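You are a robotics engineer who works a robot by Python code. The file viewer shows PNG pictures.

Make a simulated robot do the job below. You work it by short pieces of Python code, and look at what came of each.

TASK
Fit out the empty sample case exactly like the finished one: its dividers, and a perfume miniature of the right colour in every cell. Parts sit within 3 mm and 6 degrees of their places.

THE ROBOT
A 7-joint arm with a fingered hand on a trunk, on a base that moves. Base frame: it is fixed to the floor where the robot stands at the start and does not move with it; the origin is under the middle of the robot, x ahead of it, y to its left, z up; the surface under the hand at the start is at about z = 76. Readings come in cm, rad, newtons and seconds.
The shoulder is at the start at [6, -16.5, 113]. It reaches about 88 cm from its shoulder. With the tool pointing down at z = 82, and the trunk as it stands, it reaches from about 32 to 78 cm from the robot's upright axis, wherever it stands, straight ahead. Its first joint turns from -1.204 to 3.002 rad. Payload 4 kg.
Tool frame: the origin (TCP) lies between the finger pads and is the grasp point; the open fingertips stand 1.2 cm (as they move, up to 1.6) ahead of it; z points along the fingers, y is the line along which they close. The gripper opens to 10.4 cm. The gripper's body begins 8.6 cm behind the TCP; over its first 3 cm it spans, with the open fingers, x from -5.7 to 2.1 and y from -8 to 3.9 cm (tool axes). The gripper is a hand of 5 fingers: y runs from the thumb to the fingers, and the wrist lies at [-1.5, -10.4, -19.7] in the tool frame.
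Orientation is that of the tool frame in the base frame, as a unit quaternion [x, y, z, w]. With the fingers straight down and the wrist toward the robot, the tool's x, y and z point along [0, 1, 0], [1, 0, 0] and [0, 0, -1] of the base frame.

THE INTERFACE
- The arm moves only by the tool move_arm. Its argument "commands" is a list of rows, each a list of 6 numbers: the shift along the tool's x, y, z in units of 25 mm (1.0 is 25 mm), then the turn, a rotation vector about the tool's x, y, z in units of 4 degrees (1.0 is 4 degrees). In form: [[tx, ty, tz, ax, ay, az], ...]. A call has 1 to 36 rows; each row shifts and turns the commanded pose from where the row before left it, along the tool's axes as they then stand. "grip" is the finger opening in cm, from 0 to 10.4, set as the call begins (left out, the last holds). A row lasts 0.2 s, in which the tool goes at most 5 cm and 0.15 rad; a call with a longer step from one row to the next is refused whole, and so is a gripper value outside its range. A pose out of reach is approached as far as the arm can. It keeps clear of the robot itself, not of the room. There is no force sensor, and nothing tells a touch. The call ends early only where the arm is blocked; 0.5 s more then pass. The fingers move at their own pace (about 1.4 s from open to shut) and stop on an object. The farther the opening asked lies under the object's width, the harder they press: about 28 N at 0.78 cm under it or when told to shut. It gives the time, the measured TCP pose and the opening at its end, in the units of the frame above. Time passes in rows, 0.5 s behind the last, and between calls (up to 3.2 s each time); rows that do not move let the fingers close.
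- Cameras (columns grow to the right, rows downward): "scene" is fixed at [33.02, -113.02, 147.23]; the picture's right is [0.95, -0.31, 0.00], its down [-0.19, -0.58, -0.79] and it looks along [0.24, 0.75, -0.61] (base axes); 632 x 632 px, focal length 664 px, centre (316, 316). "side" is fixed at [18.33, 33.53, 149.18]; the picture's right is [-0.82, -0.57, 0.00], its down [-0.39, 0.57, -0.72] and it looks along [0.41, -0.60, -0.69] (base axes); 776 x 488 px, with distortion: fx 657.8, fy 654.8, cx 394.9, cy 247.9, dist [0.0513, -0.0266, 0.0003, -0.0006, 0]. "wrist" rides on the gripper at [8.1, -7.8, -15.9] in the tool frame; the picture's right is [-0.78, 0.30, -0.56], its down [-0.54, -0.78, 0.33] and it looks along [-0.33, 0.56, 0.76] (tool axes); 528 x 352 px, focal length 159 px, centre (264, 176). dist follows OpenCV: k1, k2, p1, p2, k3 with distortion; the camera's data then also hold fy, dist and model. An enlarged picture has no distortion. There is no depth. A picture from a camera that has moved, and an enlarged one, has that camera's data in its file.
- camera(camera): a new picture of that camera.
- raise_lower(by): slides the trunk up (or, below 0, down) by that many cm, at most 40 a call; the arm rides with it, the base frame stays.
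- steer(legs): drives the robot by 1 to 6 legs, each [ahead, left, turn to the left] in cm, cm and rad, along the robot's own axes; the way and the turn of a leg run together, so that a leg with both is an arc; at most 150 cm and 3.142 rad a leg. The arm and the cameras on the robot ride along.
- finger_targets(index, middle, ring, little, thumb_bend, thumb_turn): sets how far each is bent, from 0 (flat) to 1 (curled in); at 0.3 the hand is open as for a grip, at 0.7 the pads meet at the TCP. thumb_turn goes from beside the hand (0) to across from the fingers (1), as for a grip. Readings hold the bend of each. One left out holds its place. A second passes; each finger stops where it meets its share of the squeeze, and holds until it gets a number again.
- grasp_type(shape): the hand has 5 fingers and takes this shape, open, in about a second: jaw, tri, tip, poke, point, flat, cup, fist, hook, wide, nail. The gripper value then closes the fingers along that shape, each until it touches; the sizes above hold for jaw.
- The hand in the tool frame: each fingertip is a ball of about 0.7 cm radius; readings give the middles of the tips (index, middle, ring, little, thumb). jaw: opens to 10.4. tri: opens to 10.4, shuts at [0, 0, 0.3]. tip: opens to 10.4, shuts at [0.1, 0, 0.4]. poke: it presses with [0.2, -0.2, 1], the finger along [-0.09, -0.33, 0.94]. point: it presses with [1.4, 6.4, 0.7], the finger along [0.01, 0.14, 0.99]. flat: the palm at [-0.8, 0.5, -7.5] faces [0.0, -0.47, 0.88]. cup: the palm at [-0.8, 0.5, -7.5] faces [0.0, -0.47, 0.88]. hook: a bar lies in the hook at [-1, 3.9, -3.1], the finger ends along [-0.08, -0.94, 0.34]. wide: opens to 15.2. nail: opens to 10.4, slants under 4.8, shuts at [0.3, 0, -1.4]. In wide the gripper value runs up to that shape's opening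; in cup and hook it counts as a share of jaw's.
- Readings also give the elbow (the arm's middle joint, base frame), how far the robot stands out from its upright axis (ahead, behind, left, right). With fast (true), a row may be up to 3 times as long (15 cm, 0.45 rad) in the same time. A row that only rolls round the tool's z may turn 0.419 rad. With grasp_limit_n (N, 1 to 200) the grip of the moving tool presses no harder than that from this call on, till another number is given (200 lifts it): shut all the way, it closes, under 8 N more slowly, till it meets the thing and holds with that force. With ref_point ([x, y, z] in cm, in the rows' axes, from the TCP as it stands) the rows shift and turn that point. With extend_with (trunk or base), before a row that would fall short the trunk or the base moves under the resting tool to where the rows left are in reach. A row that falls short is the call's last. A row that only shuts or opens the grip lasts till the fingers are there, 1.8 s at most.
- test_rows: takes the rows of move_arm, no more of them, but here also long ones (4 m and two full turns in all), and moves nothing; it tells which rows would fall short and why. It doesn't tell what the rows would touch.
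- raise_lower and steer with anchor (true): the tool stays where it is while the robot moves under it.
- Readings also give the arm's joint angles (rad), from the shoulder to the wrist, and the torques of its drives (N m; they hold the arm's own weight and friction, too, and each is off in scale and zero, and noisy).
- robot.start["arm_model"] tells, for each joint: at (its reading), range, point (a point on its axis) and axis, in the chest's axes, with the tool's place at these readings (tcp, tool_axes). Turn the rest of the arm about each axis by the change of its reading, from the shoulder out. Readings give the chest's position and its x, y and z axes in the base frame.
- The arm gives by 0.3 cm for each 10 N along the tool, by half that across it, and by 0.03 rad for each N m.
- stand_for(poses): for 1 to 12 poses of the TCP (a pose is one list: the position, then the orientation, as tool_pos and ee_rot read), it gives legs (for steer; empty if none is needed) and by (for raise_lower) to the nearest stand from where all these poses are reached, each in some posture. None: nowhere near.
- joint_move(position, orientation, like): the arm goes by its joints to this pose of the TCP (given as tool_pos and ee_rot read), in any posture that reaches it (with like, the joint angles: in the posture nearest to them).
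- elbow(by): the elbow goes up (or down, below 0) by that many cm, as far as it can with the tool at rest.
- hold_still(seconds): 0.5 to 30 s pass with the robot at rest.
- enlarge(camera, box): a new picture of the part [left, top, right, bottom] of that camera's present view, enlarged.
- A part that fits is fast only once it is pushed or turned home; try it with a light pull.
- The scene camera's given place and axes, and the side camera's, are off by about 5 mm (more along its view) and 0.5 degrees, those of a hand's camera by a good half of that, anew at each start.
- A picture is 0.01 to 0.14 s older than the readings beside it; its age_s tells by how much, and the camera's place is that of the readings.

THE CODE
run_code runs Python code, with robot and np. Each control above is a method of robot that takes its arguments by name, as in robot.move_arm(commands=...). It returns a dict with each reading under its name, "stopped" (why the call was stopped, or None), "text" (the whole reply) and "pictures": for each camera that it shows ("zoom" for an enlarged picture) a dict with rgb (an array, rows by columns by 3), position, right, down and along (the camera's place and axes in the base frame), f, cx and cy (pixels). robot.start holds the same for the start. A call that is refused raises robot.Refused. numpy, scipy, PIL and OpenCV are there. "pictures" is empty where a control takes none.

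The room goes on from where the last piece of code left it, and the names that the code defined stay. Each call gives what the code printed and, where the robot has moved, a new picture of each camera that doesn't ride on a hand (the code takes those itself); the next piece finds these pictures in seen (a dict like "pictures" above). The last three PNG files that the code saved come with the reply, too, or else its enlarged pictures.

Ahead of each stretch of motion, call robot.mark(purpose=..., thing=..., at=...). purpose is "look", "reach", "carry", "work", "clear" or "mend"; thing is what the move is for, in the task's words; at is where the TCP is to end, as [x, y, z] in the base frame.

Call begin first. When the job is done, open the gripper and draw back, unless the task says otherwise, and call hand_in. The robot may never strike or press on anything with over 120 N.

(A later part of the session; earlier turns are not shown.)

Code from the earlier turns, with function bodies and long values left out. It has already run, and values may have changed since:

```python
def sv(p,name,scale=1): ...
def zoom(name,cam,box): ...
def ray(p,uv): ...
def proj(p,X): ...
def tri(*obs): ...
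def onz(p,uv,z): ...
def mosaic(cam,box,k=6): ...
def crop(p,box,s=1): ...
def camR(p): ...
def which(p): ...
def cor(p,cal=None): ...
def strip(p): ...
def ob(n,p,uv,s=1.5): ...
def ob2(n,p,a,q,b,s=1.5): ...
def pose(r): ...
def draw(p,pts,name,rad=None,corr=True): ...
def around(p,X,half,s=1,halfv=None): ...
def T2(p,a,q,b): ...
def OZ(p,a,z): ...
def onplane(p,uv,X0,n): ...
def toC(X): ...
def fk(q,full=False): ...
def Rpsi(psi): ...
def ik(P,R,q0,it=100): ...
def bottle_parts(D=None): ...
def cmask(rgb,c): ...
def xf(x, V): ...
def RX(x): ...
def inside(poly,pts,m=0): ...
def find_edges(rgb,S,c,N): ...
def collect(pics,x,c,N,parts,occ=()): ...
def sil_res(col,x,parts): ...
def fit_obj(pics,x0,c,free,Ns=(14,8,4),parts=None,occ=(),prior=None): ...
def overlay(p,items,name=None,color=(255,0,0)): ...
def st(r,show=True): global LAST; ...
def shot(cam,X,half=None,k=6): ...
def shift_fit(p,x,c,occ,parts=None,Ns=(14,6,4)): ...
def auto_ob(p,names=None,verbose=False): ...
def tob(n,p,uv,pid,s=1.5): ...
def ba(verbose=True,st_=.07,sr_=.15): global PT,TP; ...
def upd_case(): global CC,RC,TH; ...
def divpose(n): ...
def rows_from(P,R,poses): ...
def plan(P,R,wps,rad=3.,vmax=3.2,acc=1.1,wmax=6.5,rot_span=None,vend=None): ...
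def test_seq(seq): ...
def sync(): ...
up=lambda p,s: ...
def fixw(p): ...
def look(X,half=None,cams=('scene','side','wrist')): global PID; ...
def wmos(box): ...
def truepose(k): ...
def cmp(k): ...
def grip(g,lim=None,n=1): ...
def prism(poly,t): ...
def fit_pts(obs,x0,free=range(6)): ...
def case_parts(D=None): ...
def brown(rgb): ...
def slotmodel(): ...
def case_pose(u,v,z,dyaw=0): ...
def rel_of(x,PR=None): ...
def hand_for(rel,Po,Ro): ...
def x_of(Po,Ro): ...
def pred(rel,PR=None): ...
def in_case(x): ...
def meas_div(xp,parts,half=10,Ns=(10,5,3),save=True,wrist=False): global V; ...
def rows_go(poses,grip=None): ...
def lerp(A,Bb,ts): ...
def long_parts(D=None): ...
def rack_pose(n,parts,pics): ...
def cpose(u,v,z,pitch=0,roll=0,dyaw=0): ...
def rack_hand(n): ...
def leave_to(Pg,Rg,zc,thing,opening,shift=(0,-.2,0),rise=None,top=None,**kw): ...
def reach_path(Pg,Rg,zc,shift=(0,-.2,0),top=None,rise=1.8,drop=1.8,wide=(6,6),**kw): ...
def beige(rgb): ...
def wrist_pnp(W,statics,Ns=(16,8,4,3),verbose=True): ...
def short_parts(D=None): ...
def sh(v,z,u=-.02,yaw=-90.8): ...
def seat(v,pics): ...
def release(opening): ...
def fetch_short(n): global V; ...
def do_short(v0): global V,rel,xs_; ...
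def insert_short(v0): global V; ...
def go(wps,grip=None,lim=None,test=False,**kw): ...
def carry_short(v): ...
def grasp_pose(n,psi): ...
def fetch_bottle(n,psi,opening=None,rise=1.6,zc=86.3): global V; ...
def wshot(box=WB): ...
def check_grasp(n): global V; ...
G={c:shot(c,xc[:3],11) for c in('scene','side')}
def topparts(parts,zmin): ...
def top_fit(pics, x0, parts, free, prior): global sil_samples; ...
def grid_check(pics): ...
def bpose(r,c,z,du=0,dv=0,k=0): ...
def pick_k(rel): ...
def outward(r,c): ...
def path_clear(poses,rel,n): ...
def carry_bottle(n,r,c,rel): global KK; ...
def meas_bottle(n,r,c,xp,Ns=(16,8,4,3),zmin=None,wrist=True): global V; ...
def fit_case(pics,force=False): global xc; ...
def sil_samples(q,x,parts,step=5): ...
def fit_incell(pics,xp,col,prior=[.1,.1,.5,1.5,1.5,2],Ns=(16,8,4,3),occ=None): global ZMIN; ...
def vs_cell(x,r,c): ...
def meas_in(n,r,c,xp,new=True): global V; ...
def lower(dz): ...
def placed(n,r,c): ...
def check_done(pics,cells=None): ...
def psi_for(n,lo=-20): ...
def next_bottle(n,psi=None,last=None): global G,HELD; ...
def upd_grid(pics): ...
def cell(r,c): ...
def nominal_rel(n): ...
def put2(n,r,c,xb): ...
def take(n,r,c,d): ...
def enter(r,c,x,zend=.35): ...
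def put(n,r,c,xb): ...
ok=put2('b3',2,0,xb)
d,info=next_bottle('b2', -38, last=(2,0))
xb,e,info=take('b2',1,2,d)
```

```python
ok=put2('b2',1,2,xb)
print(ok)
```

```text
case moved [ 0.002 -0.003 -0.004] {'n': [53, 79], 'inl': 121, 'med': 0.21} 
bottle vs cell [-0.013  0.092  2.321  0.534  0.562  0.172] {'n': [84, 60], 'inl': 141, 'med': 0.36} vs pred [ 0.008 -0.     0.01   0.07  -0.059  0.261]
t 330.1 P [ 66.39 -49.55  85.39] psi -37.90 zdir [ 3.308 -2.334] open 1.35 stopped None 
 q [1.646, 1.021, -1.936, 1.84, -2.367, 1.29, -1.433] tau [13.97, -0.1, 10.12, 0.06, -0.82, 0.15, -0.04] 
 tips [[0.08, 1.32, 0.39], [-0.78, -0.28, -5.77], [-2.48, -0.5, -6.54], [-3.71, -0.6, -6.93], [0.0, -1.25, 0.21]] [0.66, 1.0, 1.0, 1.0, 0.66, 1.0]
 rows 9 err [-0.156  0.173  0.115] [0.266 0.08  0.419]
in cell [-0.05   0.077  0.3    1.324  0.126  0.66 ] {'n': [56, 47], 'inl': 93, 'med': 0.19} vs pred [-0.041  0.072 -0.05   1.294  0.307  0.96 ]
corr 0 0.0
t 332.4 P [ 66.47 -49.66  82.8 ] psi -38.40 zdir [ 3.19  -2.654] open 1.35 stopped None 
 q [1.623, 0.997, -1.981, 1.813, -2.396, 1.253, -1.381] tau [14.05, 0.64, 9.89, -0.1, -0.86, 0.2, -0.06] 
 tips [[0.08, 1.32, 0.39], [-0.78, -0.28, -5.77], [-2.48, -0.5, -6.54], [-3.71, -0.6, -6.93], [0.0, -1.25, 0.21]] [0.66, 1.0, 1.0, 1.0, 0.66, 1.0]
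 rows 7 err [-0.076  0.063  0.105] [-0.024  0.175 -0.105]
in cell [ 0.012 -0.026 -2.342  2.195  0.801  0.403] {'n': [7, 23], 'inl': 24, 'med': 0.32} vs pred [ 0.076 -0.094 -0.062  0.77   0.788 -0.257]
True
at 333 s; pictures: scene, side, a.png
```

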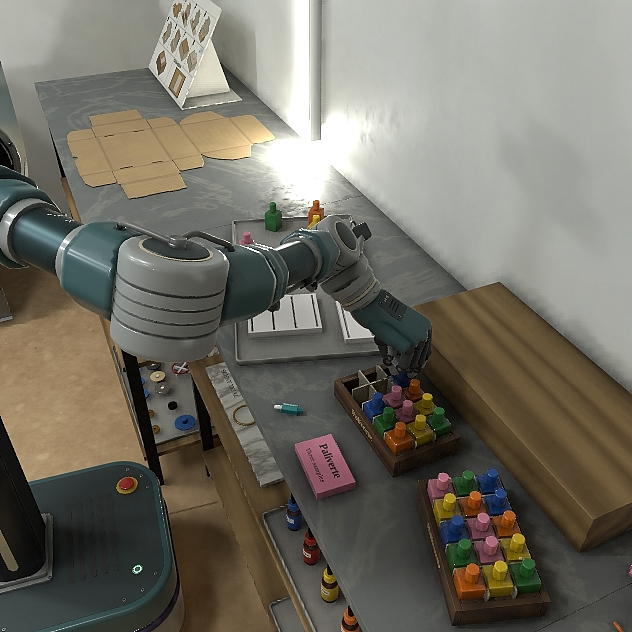

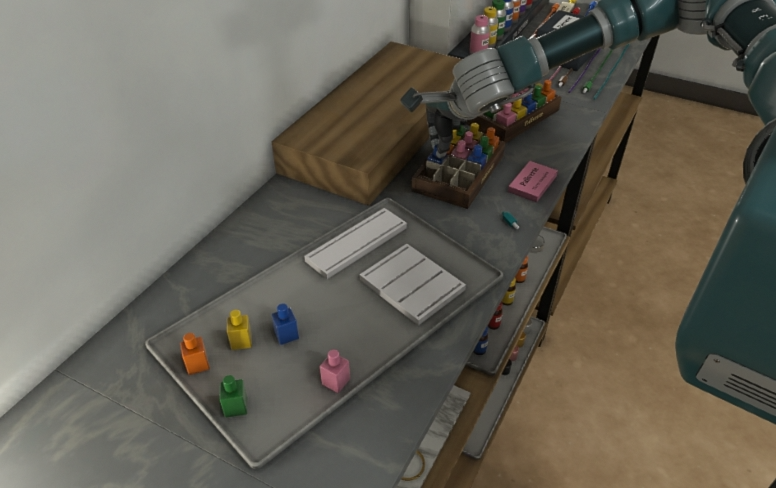

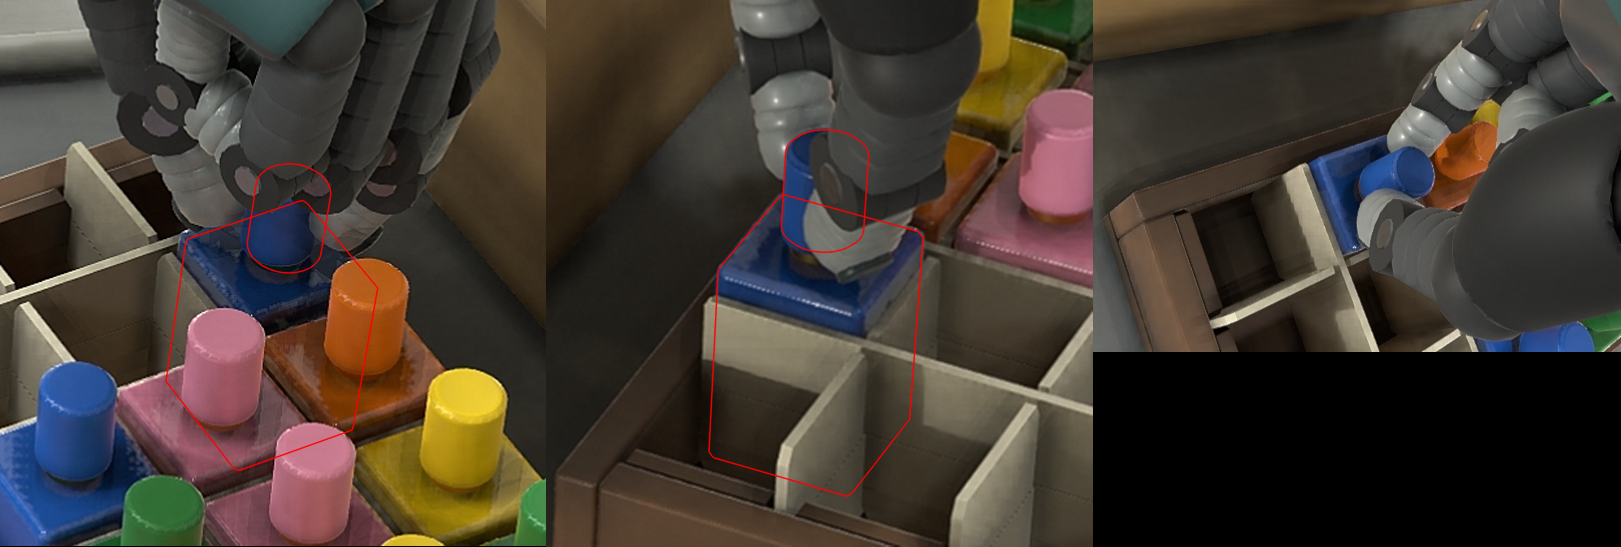

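```python
d,info=next_bottle('o1', None, last=(1,2)); upd_grid(list(G.values()))
```

```text
t 334.5 P [ 66.48 -49.7   82.81] psi -38.40 zdir [ 3.19  -2.654] open 2.41 stopped None 
 q [1.623, 0.997, -1.981, 1.813, -2.396, 1.253, -1.381] tau [13.95, -0.04, 9.74, 0.19, -0.73, 0.3, -0.03] 
 tips [[0.04, 1.76, 0.42], [-0.92, -0.41, -4.92], [-2.56, -0.68, -5.77], [-3.67, -0.8, -6.53], [-0.01, -1.94, 0.44]] [0.61, 0.94, 0.97, 0.98, 0.61, 1.0]
t 340.1 P [70.22  4.26 82.06] psi 10.71 zdir [1.774 0.166] open 2.42 stopped None 
 q [1.384, -0.178, -1.667, 1.016, -2.339, 1.124, -1.916] tau [17.85, -0.81, 8.02, 0.55, -0.62, -0.24, -0.07] 
 tips [[0.04, 1.76, 0.42], [-0.87, -0.4, -4.7], [-2.51, -0.66, -5.48], [-3.57, -0.91, -6.18], [-0.01, -1.94, 0.44]] [0.61, 0.93, 0.95, 0.96, 0.6, 1.0]
 rows 23 err [-0.28   0.205 -0.065] [-0.205  0.191  0.157]
cap in tool [ 0.011 -0.048  0.278] want [0.18, -0.1, 0.37] {'n': [98], 'inl': 98, 'med': 0.48}
case moved [ 0.001 -0.005  0.013] {'n': [307, 112], 'inl': 404, 'med': 0.14} updated
placed (1, 2) b [ 0.058  0.008 -2.311  0.19   0.027 -0.725] {'n': [48], 'inl': 47, 'med': 0.2}
grid ['L-1.58/0.03(96)', 'L1.52/0.03(70)', 'S4.67/0.1(59)', 'S1.60/0.0(11)', 'S-1.51/0.0(34)', 'S-4.61/-0.2(29)']
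at 341 s; pictures: scene, side, a.png
```

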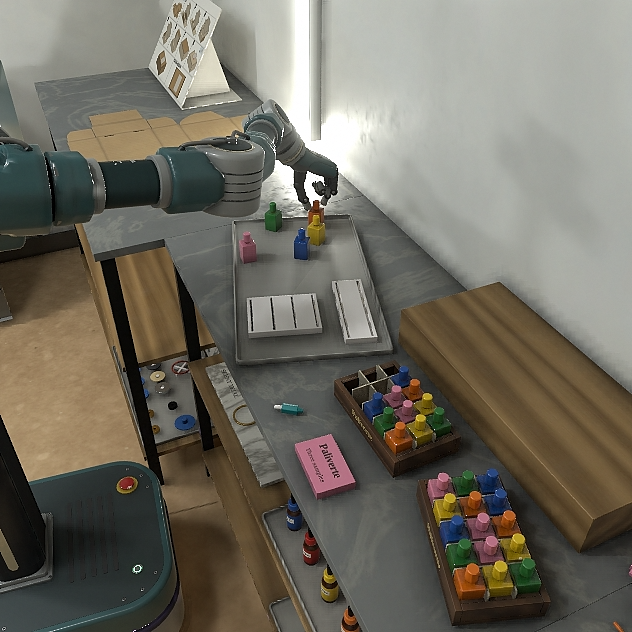

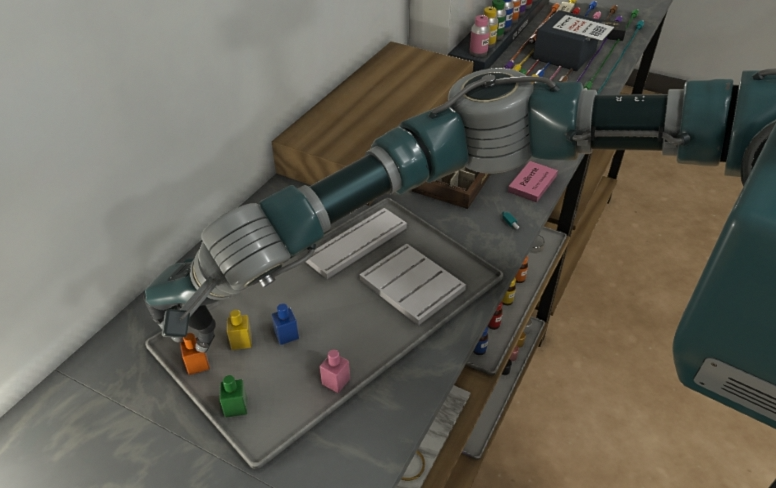

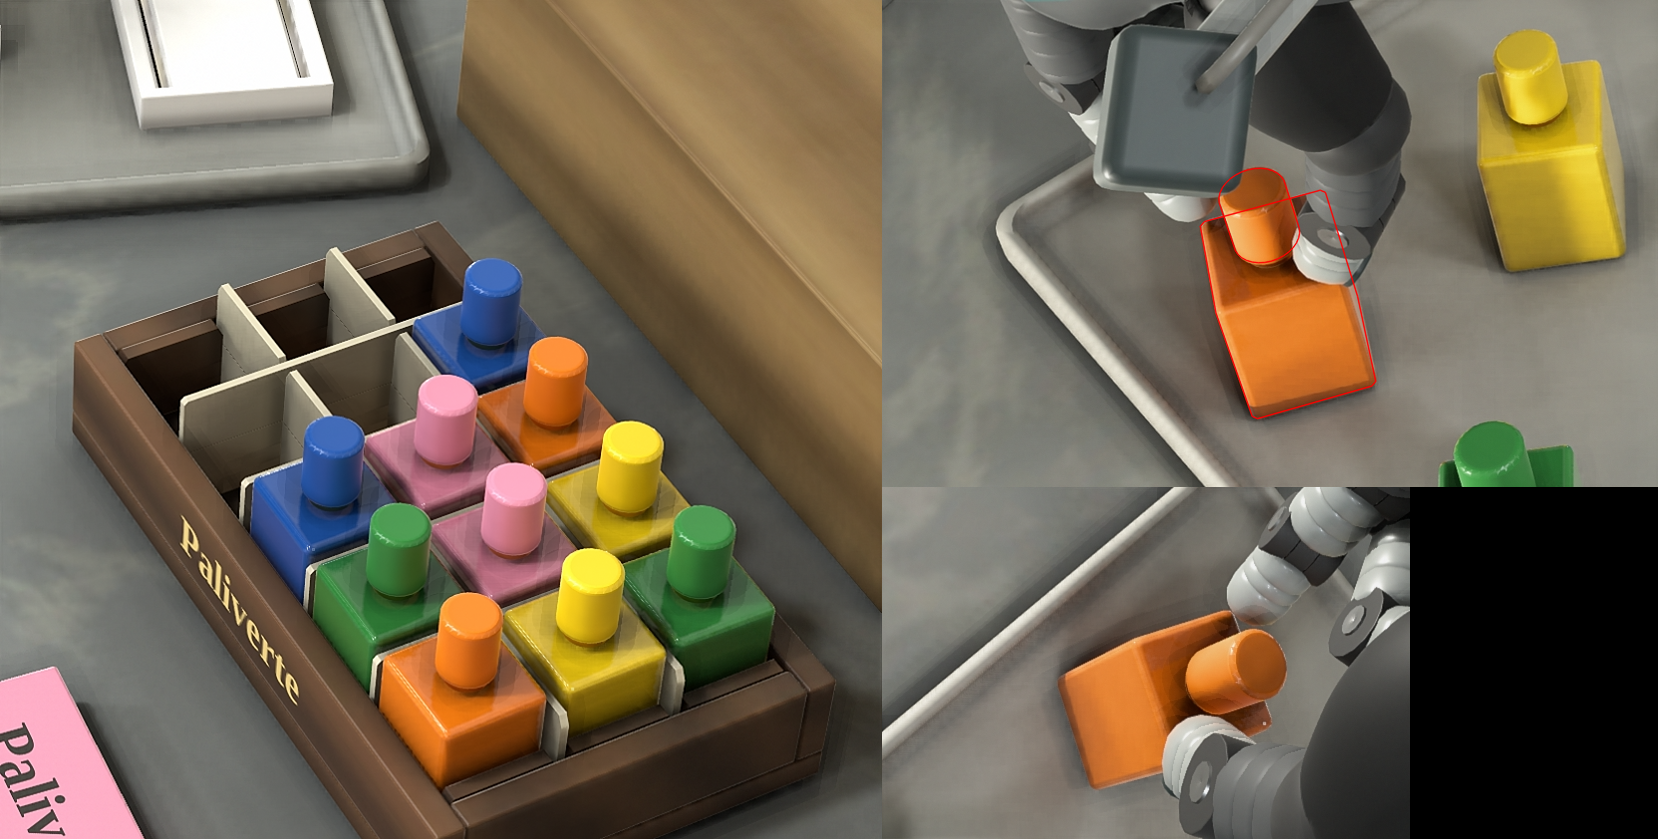

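```python
xb,e,info=take('o1',1,1,d)
```

```text
off [-0.19   0.073  0.   ]
t 341.1 P [70.55  3.99 82.06] psi 10.72 zdir [1.701 0.078] open 2.42 stopped None 
 q [1.384, -0.173, -1.665, 1.019, -2.337, 1.122, -1.92] tau [18.67, -0.89, 8.31, 0.95, -0.62, -0.25, -0.07] 
 tips [[0.04, 1.76, 0.42], [-0.87, -0.4, -4.7], [-2.51, -0.66, -5.48], [-3.57, -0.91, -6.18], [-0.01, -1.94, 0.44]] [0.61, 0.93, 0.95, 0.96, 0.6, 1.0]
 rows 1 err [-0.056  0.109 -0.065] [-0.293  0.264  0.156]
t 342.6 P [70.54  4.01 82.07] psi 10.72 zdir [1.701 0.078] open 1.24 stopped None 
 q [1.384, -0.173, -1.665, 1.019, -2.337, 1.122, -1.92] tau [18.24, -1.17, 8.12, 0.61, -0.65, -0.15, -0.03] 
 tips [[0.03, 1.09, 0.36], [-0.94, -0.34, -5.48], [-2.36, -0.71, -6.16], [-3.56, -0.81, -6.77], [-0.05, -1.31, 0.18]] [0.67, 0.98, 1.0, 1.0, 0.65, 1.0]
clearance 0.47620819298002237 90 5
t 349.3 P [ 63.21 -49.85  87.12] psi -37.48 zdir [ 2.653 -2.269] open 1.24 stopped None 
 q [1.414, 1.129, -1.606, 1.96, -2.417, 1.424, -1.539] tau [12.78, 1.64, 10.51, 0.49, -0.76, 0.16, -0.05] 
 tips [[0.03, 1.09, 0.36], [-0.76, -0.22, -5.9], [-2.56, -0.4, -6.55], [-3.77, -0.5, -6.91], [0.09, -1.3, 0.21]] [0.67, 1.0, 1.0, 1.0, 0.65, 1.0]
 rows 28 err [-0.193  0.281 -0.123] [-0.141  0.123 -0.123]
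case moved [ 0.006 -0.003  0.031] {'n': [110, 114], 'inl': 201, 'med': 0.23} 
bottle vs cell [-0.104  0.268  2.245 -0.24   0.257 -0.469] {'n': [75, 55], 'inl': 123, 'med': 0.37} vs pred [-0.14   0.251  0.045 -0.273  0.221 -0.169]
at 350 s; pictures: scene, side, a.png
```

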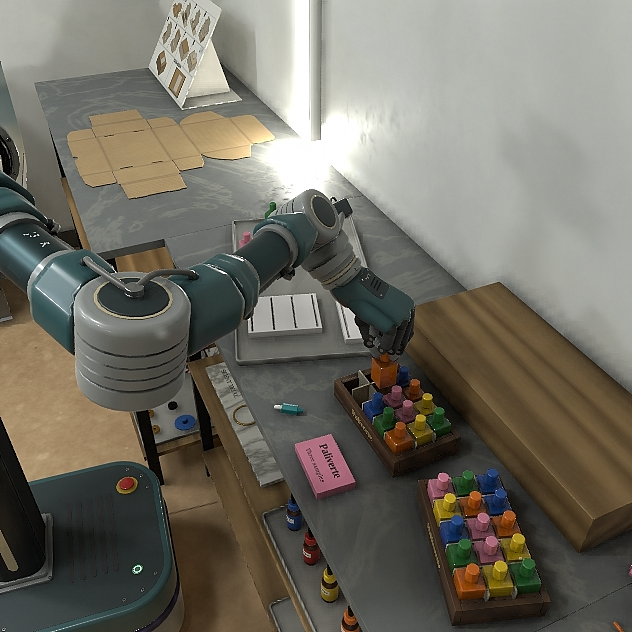

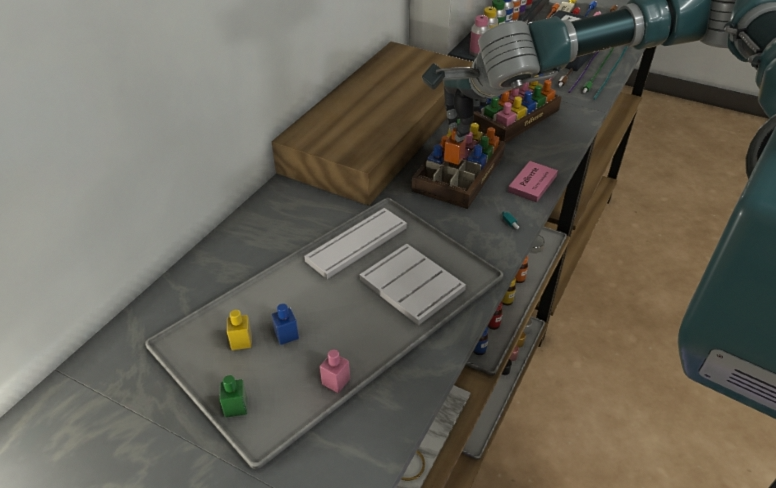

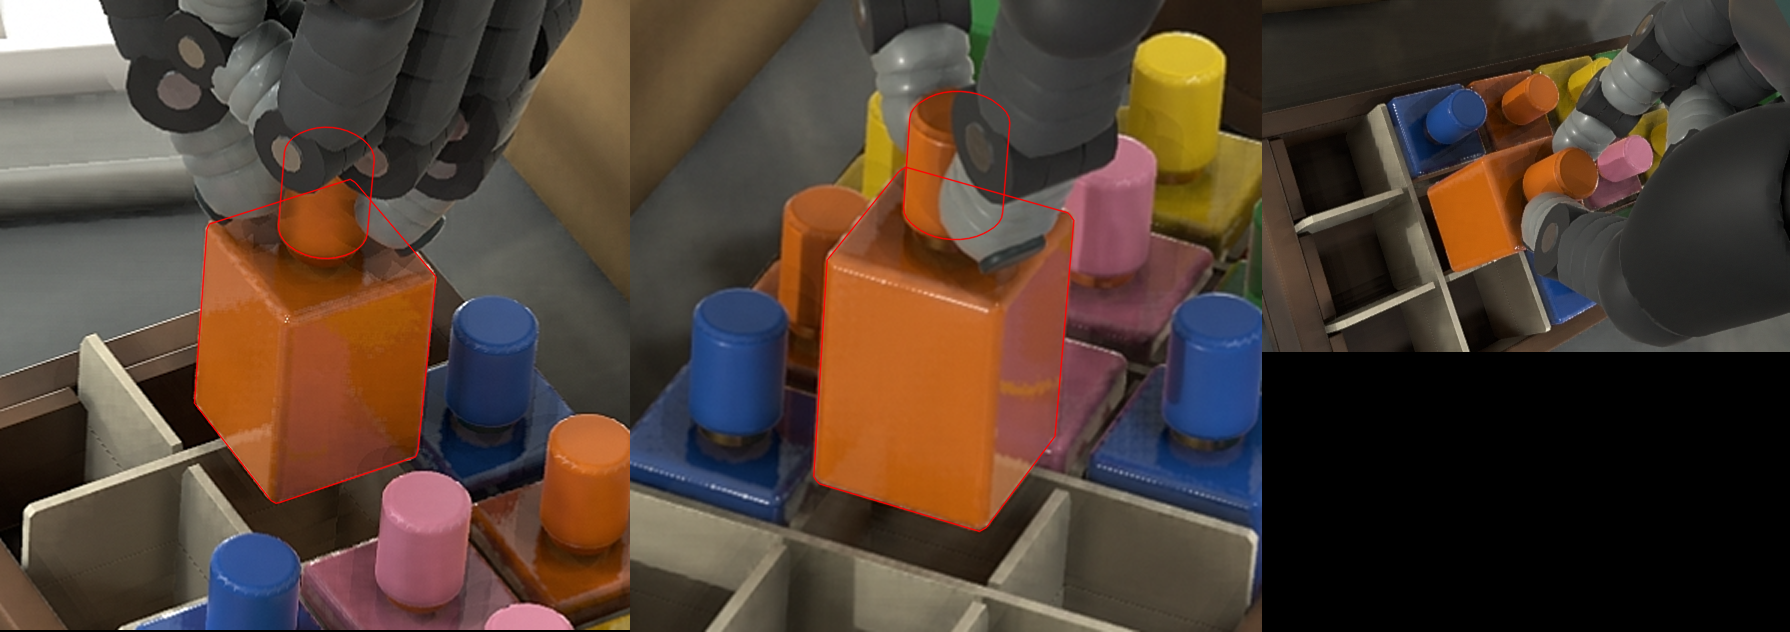

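```python
ok=put2('o1',1,1,xb)
print(ok)
```

```text
case moved [ 0.006 -0.001  0.037] {'n': [123, 119], 'inl': 216, 'med': 0.24} 
bottle vs cell [-0.099  0.274  2.253 -0.126  0.2   -0.489] {'n': [69, 55], 'inl': 114, 'med': 0.37} vs pred [ 0.005  0.007  0.008  0.121 -0.04  -0.021]
t 352.3 P [ 63.43 -50.22  85.34] psi -37.38 zdir [ 2.603 -2.163] open 1.3 stopped None 
 q [1.381, 1.124, -1.62, 1.936, -2.449, 1.386, -1.525] tau [12.52, 2.93, 10.25, 0.59, -0.8, 0.09, -0.06] 
 tips [[0.02, 1.12, 0.3], [-0.76, -0.22, -5.9], [-2.56, -0.4, -6.55], [-3.77, -0.5, -6.91], [0.09, -1.3, 0.21]] [0.67, 1.0, 1.0, 1.0, 0.65, 1.0]
 rows 9 err [-0.092  0.184  0.002] [-0.192  0.357 -0.208]
in cell [ 0.079 -0.096  0.44   0.177 -0.87  -0.21 ] {'n': [37, 45], 'inl': 77, 'med': 0.35} vs pred [ 0.091 -0.084  0.09   0.296 -0.838  0.09 ]
corr 0.0 0.0
t 354.6 P [ 63.49 -50.28  82.65] psi -37.38 zdir [ 2.5   -2.214] open 1.3 stopped None 
 q [1.33, 1.105, -1.639, 1.909, -2.498, 1.347, -1.489] tau [12.63, 2.99, 10.05, 0.72, -0.85, 0.1, 0.0] 
 tips [[0.02, 1.12, 0.3], [-0.76, -0.22, -5.9], [-2.56, -0.4, -6.55], [-3.77, -0.5, -6.91], [0.09, -1.3, 0.21]] [0.67, 1.0, 1.0, 1.0, 0.65, 1.0]
 rows 7 err [-0.032  0.124  0.031] [-0.243  0.46  -0.211]
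in cell [ 0.133 -0.245 -2.326 -1.117 -0.691  1.132] {'n': [6, 30], 'inl': 32, 'med': 0.26} vs pred [ 0.074 -0.14  -0.046 -1.307 -0.001  1.343]
True
at 355 s; pictures: scene, side, a.png
```

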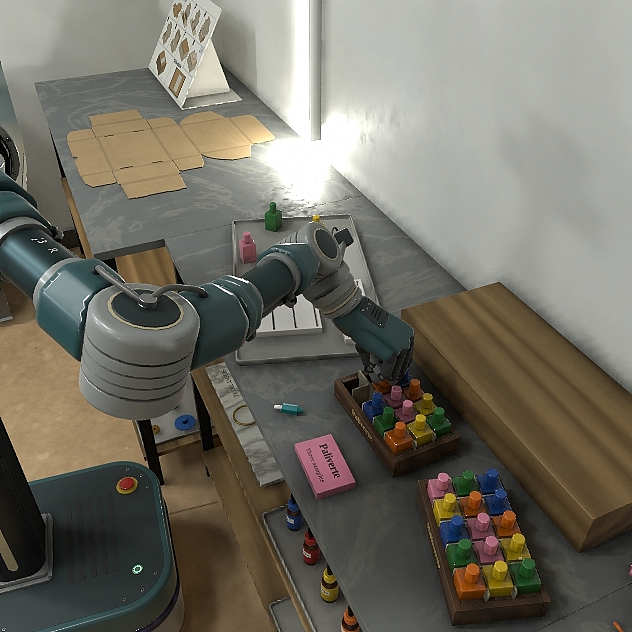

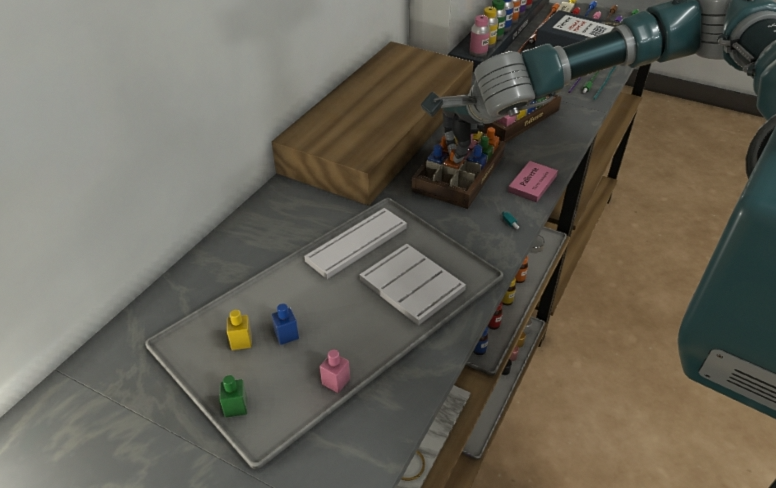

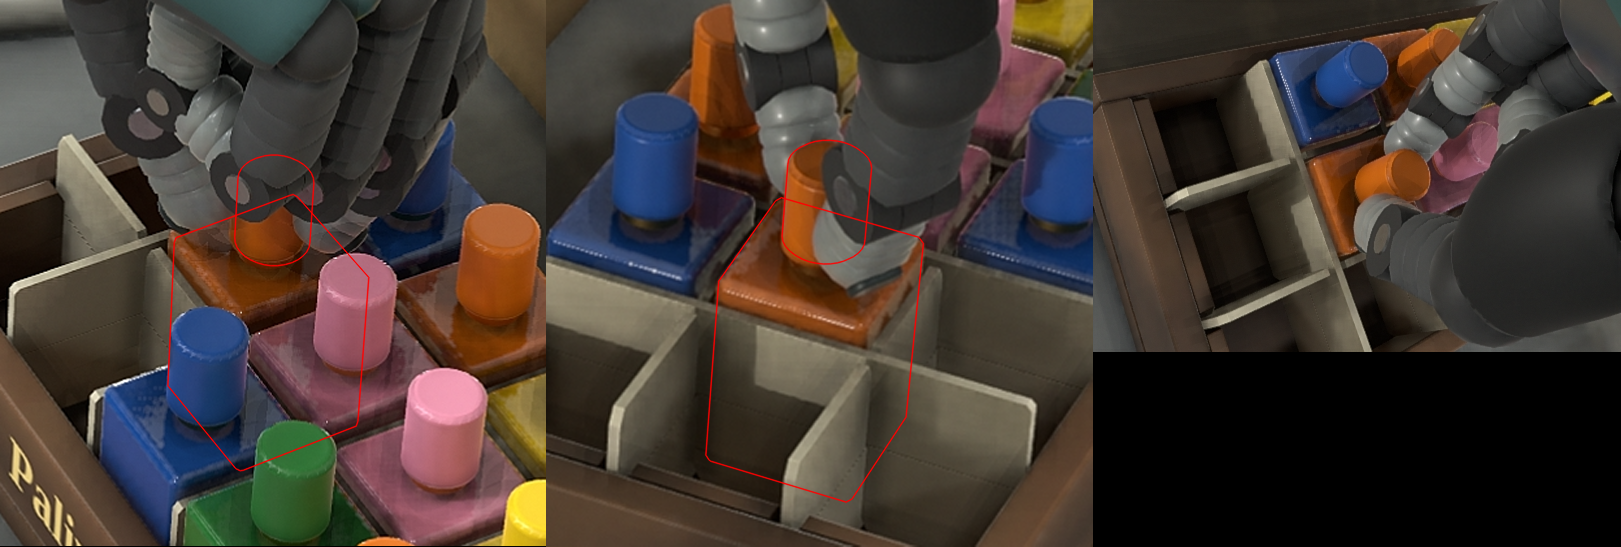

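```python
d,info=next_bottle('y1', None, last=(1,1)); upd_grid(list(G.values()))
```

```text
t 356.6 P [ 63.49 -50.29  82.67] psi -37.38 zdir [ 2.5   -2.214] open 2.36 stopped None 
 q [1.33, 1.107, -1.637, 1.909, -2.498, 1.347, -1.489] tau [12.72, 2.93, 9.89, 0.88, -0.74, 0.18, -0.03] 
 tips [[0.0, 1.86, 0.48], [-0.76, -0.31, -4.99], [-2.54, -0.67, -5.65], [-3.69, -0.79, -6.51], [-0.02, -1.87, 0.23]] [0.61, 0.95, 0.96, 0.98, 0.61, 1.0]
t 362.2 P [68.36 -2.   82.1 ] psi 0.16 zdir [1.701 0.083] open 2.41 stopped None 
 q [1.36, -0.012, -1.644, 1.286, -2.435, 1.318, -1.688] tau [17.67, -0.81, 9.08, 0.79, -0.76, -0.07, -0.03] 
 tips [[0.0, 1.86, 0.48], [-0.92, -0.38, -4.81], [-2.45, -0.81, -5.53], [-3.59, -0.82, -6.11], [-0.02, -1.87, 0.23]] [0.61, 0.93, 0.95, 0.96, 0.61, 1.0]
 rows 22 err [-0.142  0.12  -0.025] [0.078 0.298 0.15 ]
cap in tool [ 0.128 -0.019  0.289] want [0.18, -0.1, 0.37] {'n': [102], 'inl': 84, 'med': 0.41}
case moved [-0.    -0.     0.003] {'n': [308, 153], 'inl': 449, 'med': 0.15} updated
placed (1, 1) o [ 0.087 -0.064 -2.339 -0.034  0.021  2.774] {'n': [36], 'inl': 36, 'med': 0.26}
grid ['L-1.58/0.01(107)', 'L1.53/0.03(57)', 'S4.65/0.1(67)', 'S1.55/0.2(40)', 'S-1.51/-0.0(43)', 'S-4.61/-0.2(34)']
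at 363 s; pictures: scene, side, a.png
```

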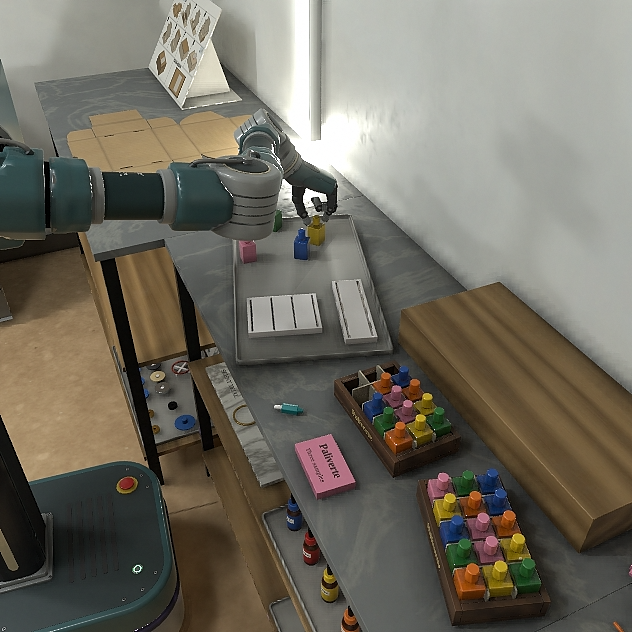

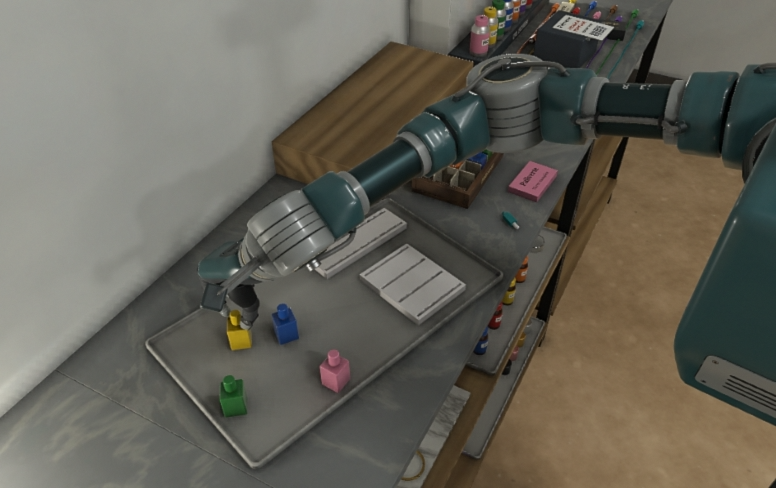

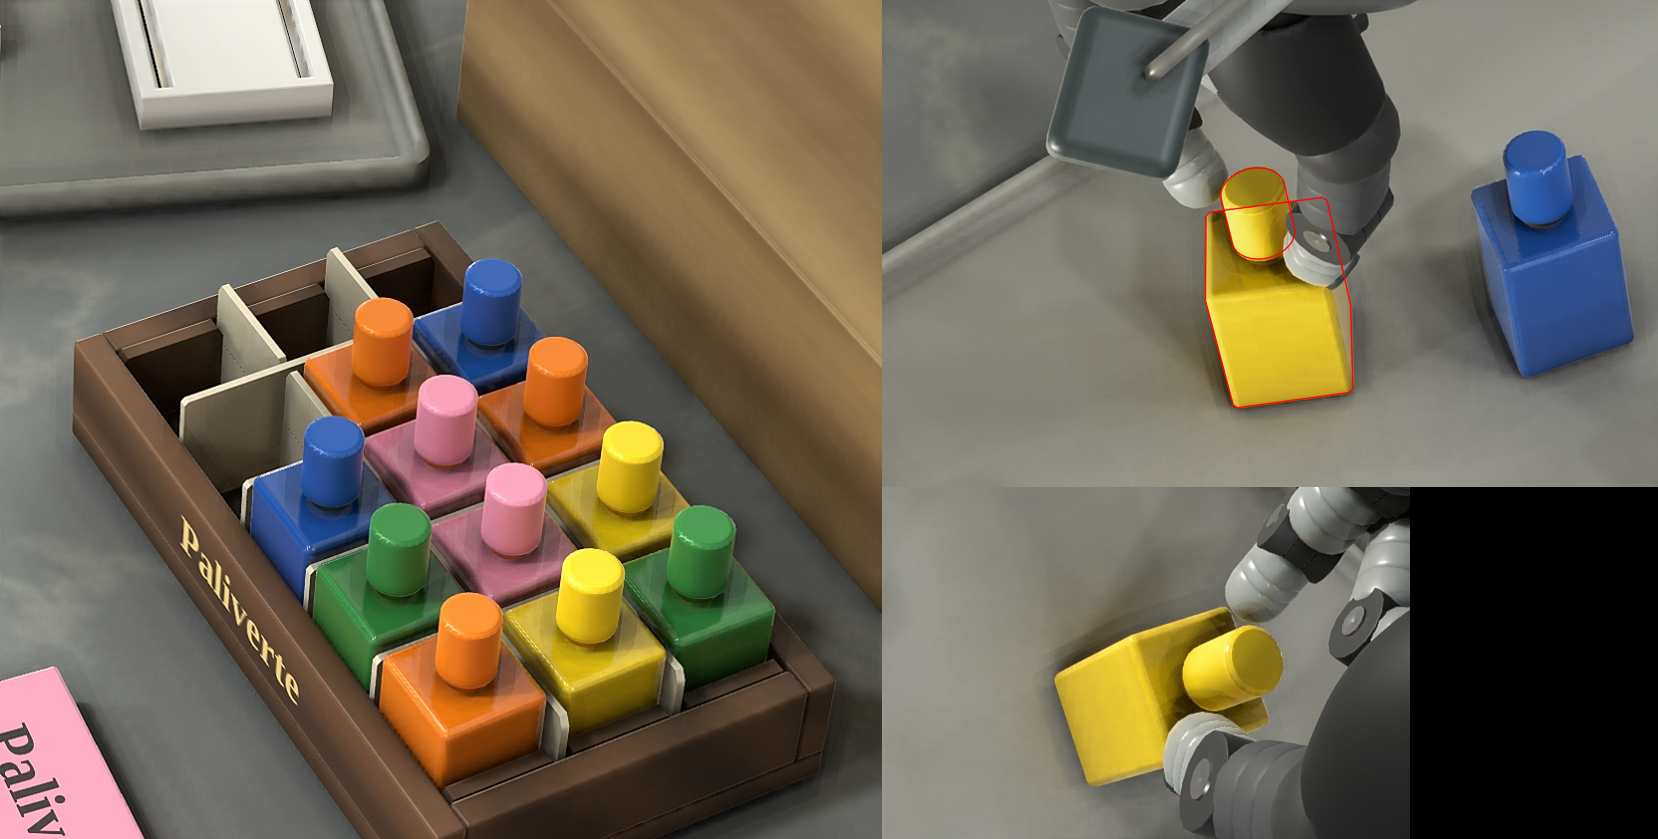

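```python
xb,e,info=take('y1',1,0,d)
```

```text
off [-0.071  0.1    0.   ]
t 364.2 P [68.48 -1.99 82.05] psi 0.16 zdir [1.701 0.083] open 1.28 stopped None 
 q [1.36, -0.012, -1.644, 1.286, -2.435, 1.318, -1.688] tau [17.8, -0.94, 9.28, 0.98, -0.76, 0.01, -0.01] 
 tips [[0.12, 1.19, 0.41], [-0.88, -0.31, -5.46], [-2.39, -0.66, -6.22], [-3.49, -0.7, -6.73], [0.01, -1.39, 0.25]] [0.67, 0.97, 1.0, 1.0, 0.65, 1.0]
clearance 0.41828307947073196 91 2
t 370.5 P [ 60.14 -50.37  87.16] psi -37.48 zdir [ 2.705 -2.116] open 1.33 stopped None 
 q [1.4, 1.213, -1.573, 2.077, -2.416, 1.459, -1.529] tau [11.3, 2.83, 10.07, 0.79, -0.89, 0.23, 0.0] 
 tips [[0.12, 1.19, 0.41], [-0.91, -0.25, -5.88], [-2.57, -0.46, -6.52], [-3.7, -0.64, -7.15], [-0.04, -1.24, 0.19]] [0.67, 1.0, 1.0, 1.0, 0.65, 1.0]
 rows 27 err [-0.091  0.245 -0.083] [ 0.013  0.071 -0.122]
case moved [ 0.006 -0.004  0.047] {'n': [124, 123], 'inl': 240, 'med': 0.2} 
bottle vs cell [-0.106  0.05   2.328 -0.264 -1.894  0.821] {'n': [94, 98], 'inl': 187, 'med': 0.35} vs pred [ 0.007  0.051  0.128  0.    -1.912  1.121]
at 371 s; pictures: scene, side, a.png
```

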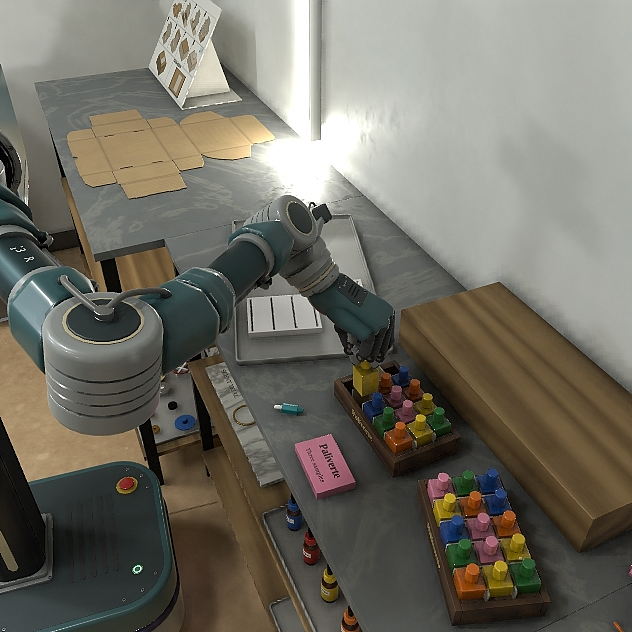

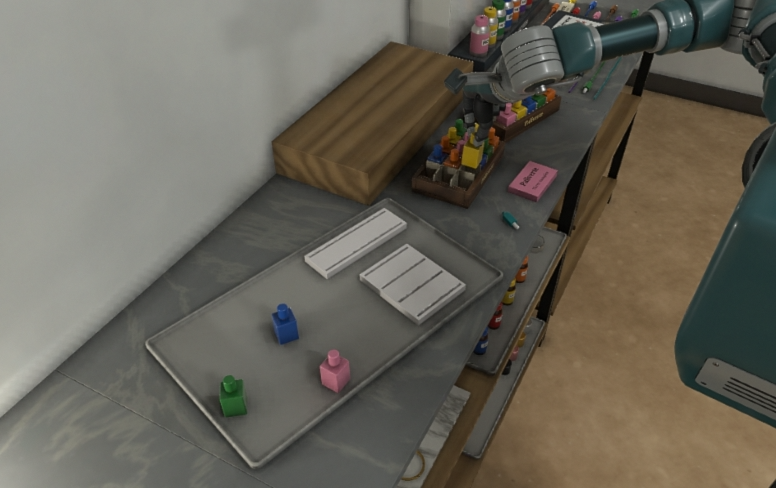

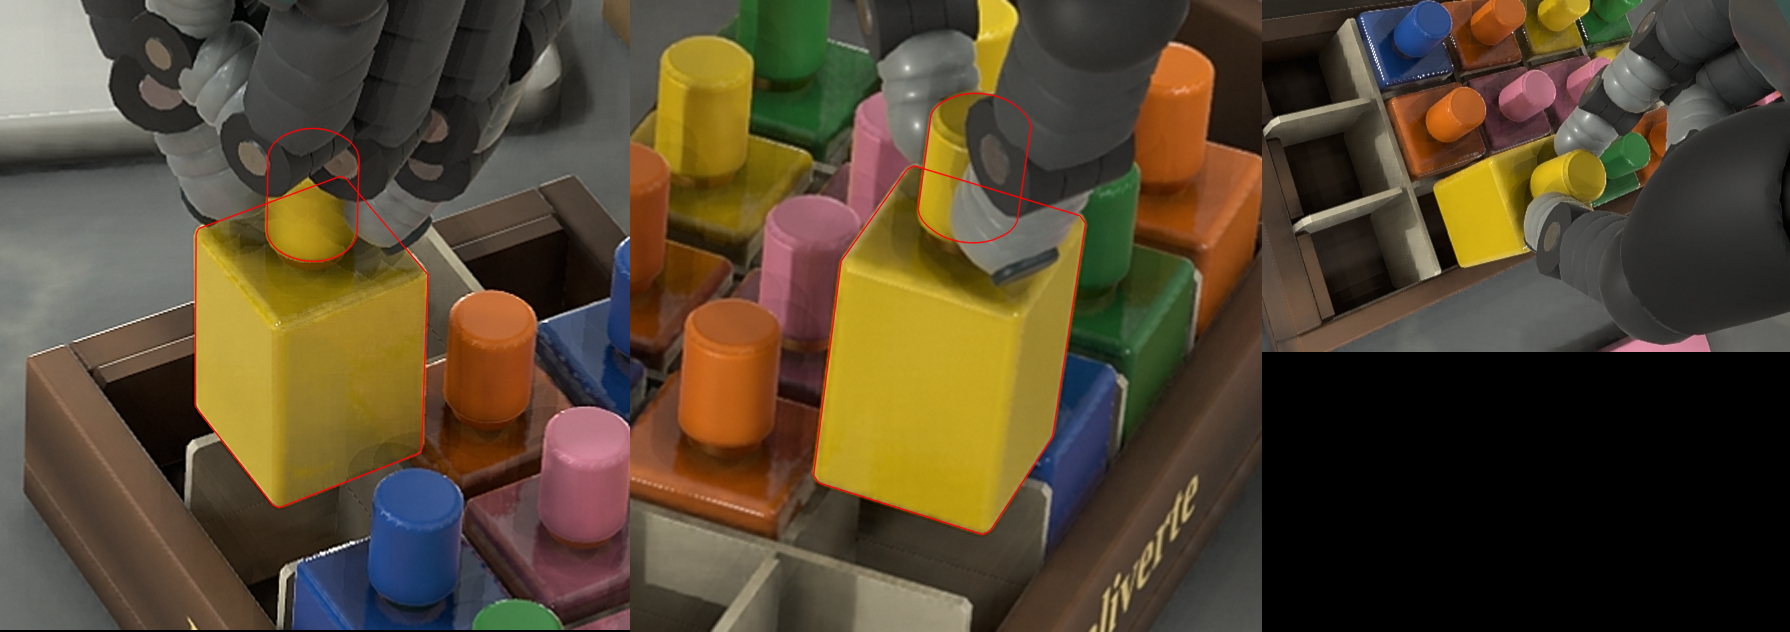

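```python
ok=put2('y1',1,0,xb)
print(ok)
```

```text
case moved [ 0.002 -0.003  0.026] {'n': [124, 118], 'inl': 237, 'med': 0.21} 
bottle vs cell [-0.108  0.051  2.321 -0.243 -1.887  0.832] {'n': [93, 98], 'inl': 185, 'med': 0.34} vs pred [-0.002  0.001 -0.007  0.02   0.01   0.012]
t 373.8 P [ 60.32 -50.62  85.23] psi -38.39 zdir [ 0.688 -2.213] open 1.05 stopped None 
 q [1.374, 1.18, -1.585, 2.028, -2.416, 1.457, -1.522] tau [12.02, 3.0, 10.29, 0.84, -0.78, 0.16, -0.02] 
 tips [[0.03, 1.15, 0.39], [-0.77, -0.29, -5.58], [-2.53, -0.51, -6.36], [-3.66, -0.58, -6.79], [-0.06, -1.27, 0.27]] [0.66, 0.99, 1.0, 1.0, 0.66, 1.0]
 rows 9 err [-0.221  0.028 -0.042] [-0.054  0.152  0.05 ]
in cell [-0.006  0.009  0.422  0.229  0.226 -0.747] {'n': [54, 89], 'inl': 135, 'med': 0.26} vs pred [-0.027  0.005  0.072  0.196  0.255 -0.447]
corr 0.016069602764811945 0.0
t 376.2 P [ 60.33 -50.42  82.62] psi -38.39 zdir [ 0.791 -2.163] open 0.85 stopped None 
 q [1.321, 1.164, -1.607, 2.005, -2.468, 1.415, -1.484] tau [11.09, 2.97, 8.98, 0.65, -0.67, 0.19, -0.08] 
 tips [[0.03, 1.15, 0.39], [-0.91, -0.45, -5.51], [-2.47, -0.62, -6.22], [-3.64, -0.72, -6.72], [0.0, -1.36, 0.35]] [0.65, 0.98, 1.0, 1.0, 0.66, 1.0]
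 rows 7 err [-0.227  0.226  0.05 ] [-0.004  0.049  0.052]
in cell [-0.077  0.067 -2.359  0.931  0.935 -1.968] {'n': [11, 38], 'inl': 38, 'med': 0.4} vs pred [-0.079  0.048 -0.079  0.597  0.8   -1.221]
True
at 377 s; pictures: scene, side, a.png
```

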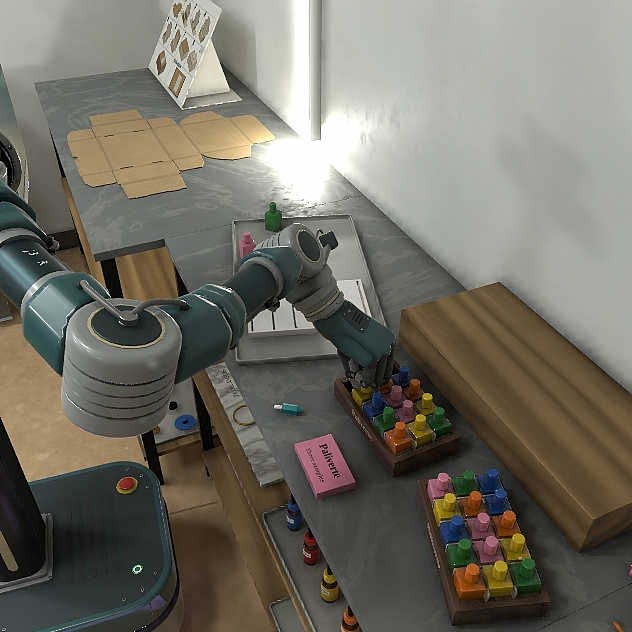

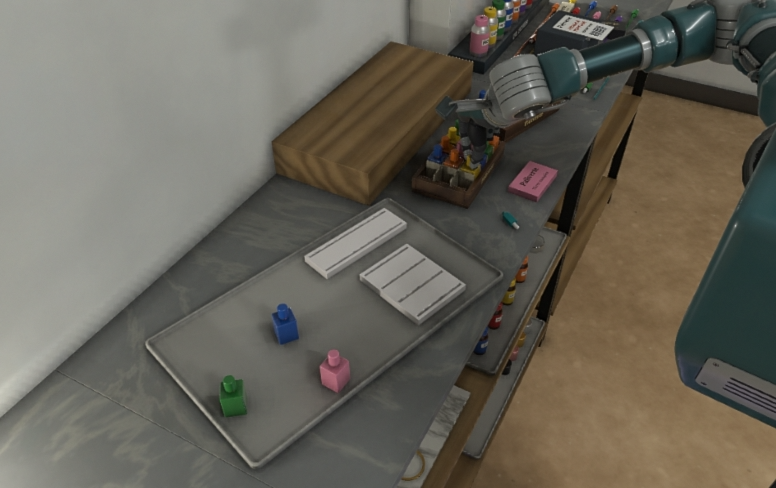

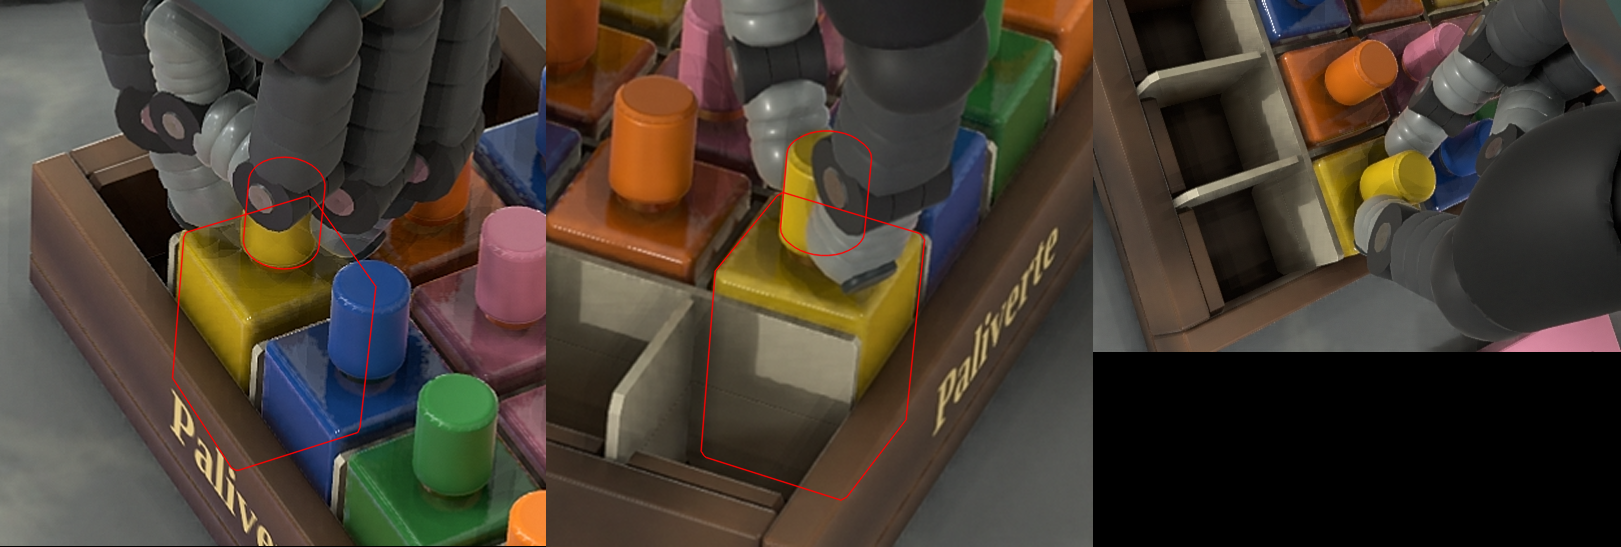

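```python
d,info=next_bottle('b1', None, last=(1,0)); upd_grid(list(G.values()))
```

```text
t 378.0 P [ 60.48 -50.49  82.62] psi -38.39 zdir [ 0.791 -2.163] open 2.19 stopped None 
 q [1.321, 1.164, -1.607, 2.005, -2.468, 1.415, -1.484] tau [11.89, 3.09, 9.69, 0.94, -0.74, 0.22, -0.03] 
 tips [[-0.02, 1.81, 0.42], [-0.78, -0.35, -4.83], [-2.46, -0.79, -5.68], [-3.64, -0.82, -6.26], [-0.03, -1.85, 0.3]] [0.61, 0.94, 0.96, 0.97, 0.62, 1.0]
t 382.7 P [63.99 -6.27 82.18] psi 13.64 zdir [1.641 0.604] open 2.3 stopped None 
 q [1.354, 0.218, -1.653, 1.627, -2.456, 1.246, -1.796] tau [16.89, 0.09, 10.26, 0.96, -0.76, -0.17, -0.06] 
 tips [[-0.05, 1.97, 0.36], [-0.79, -0.44, -4.63], [-2.48, -0.8, -5.53], [-3.59, -0.77, -6.17], [-0.03, -1.85, 0.3]] [0.61, 0.93, 0.95, 0.96, 0.61, 1.0]
 rows 21 err [-0.208  0.207  0.055] [ 0.132  0.302 -0.073]
cap in tool [0.08  0.012 0.42 ] want [0.18, -0.1, 0.37] {'n': [99], 'inl': 94, 'med': 0.52}
case moved [ 0.     0.003 -0.025] {'n': [306, 136], 'inl': 431, 'med': 0.17} updated
placed (1, 0) y [-0.045  0.102 -2.281 -0.004  0.369 -0.675] {'n': [58, 64], 'inl': 121, 'med': 0.21}
grid ['L-1.57/0.01(85)', 'L1.53/0.01(53)', 'S4.67/-0.5(76)', 'S1.55/0.3(17)', 'S-1.51/-0.0(41)', 'S-4.62/-0.3(42)']
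at 383 s; pictures: scene, side, a.png
```

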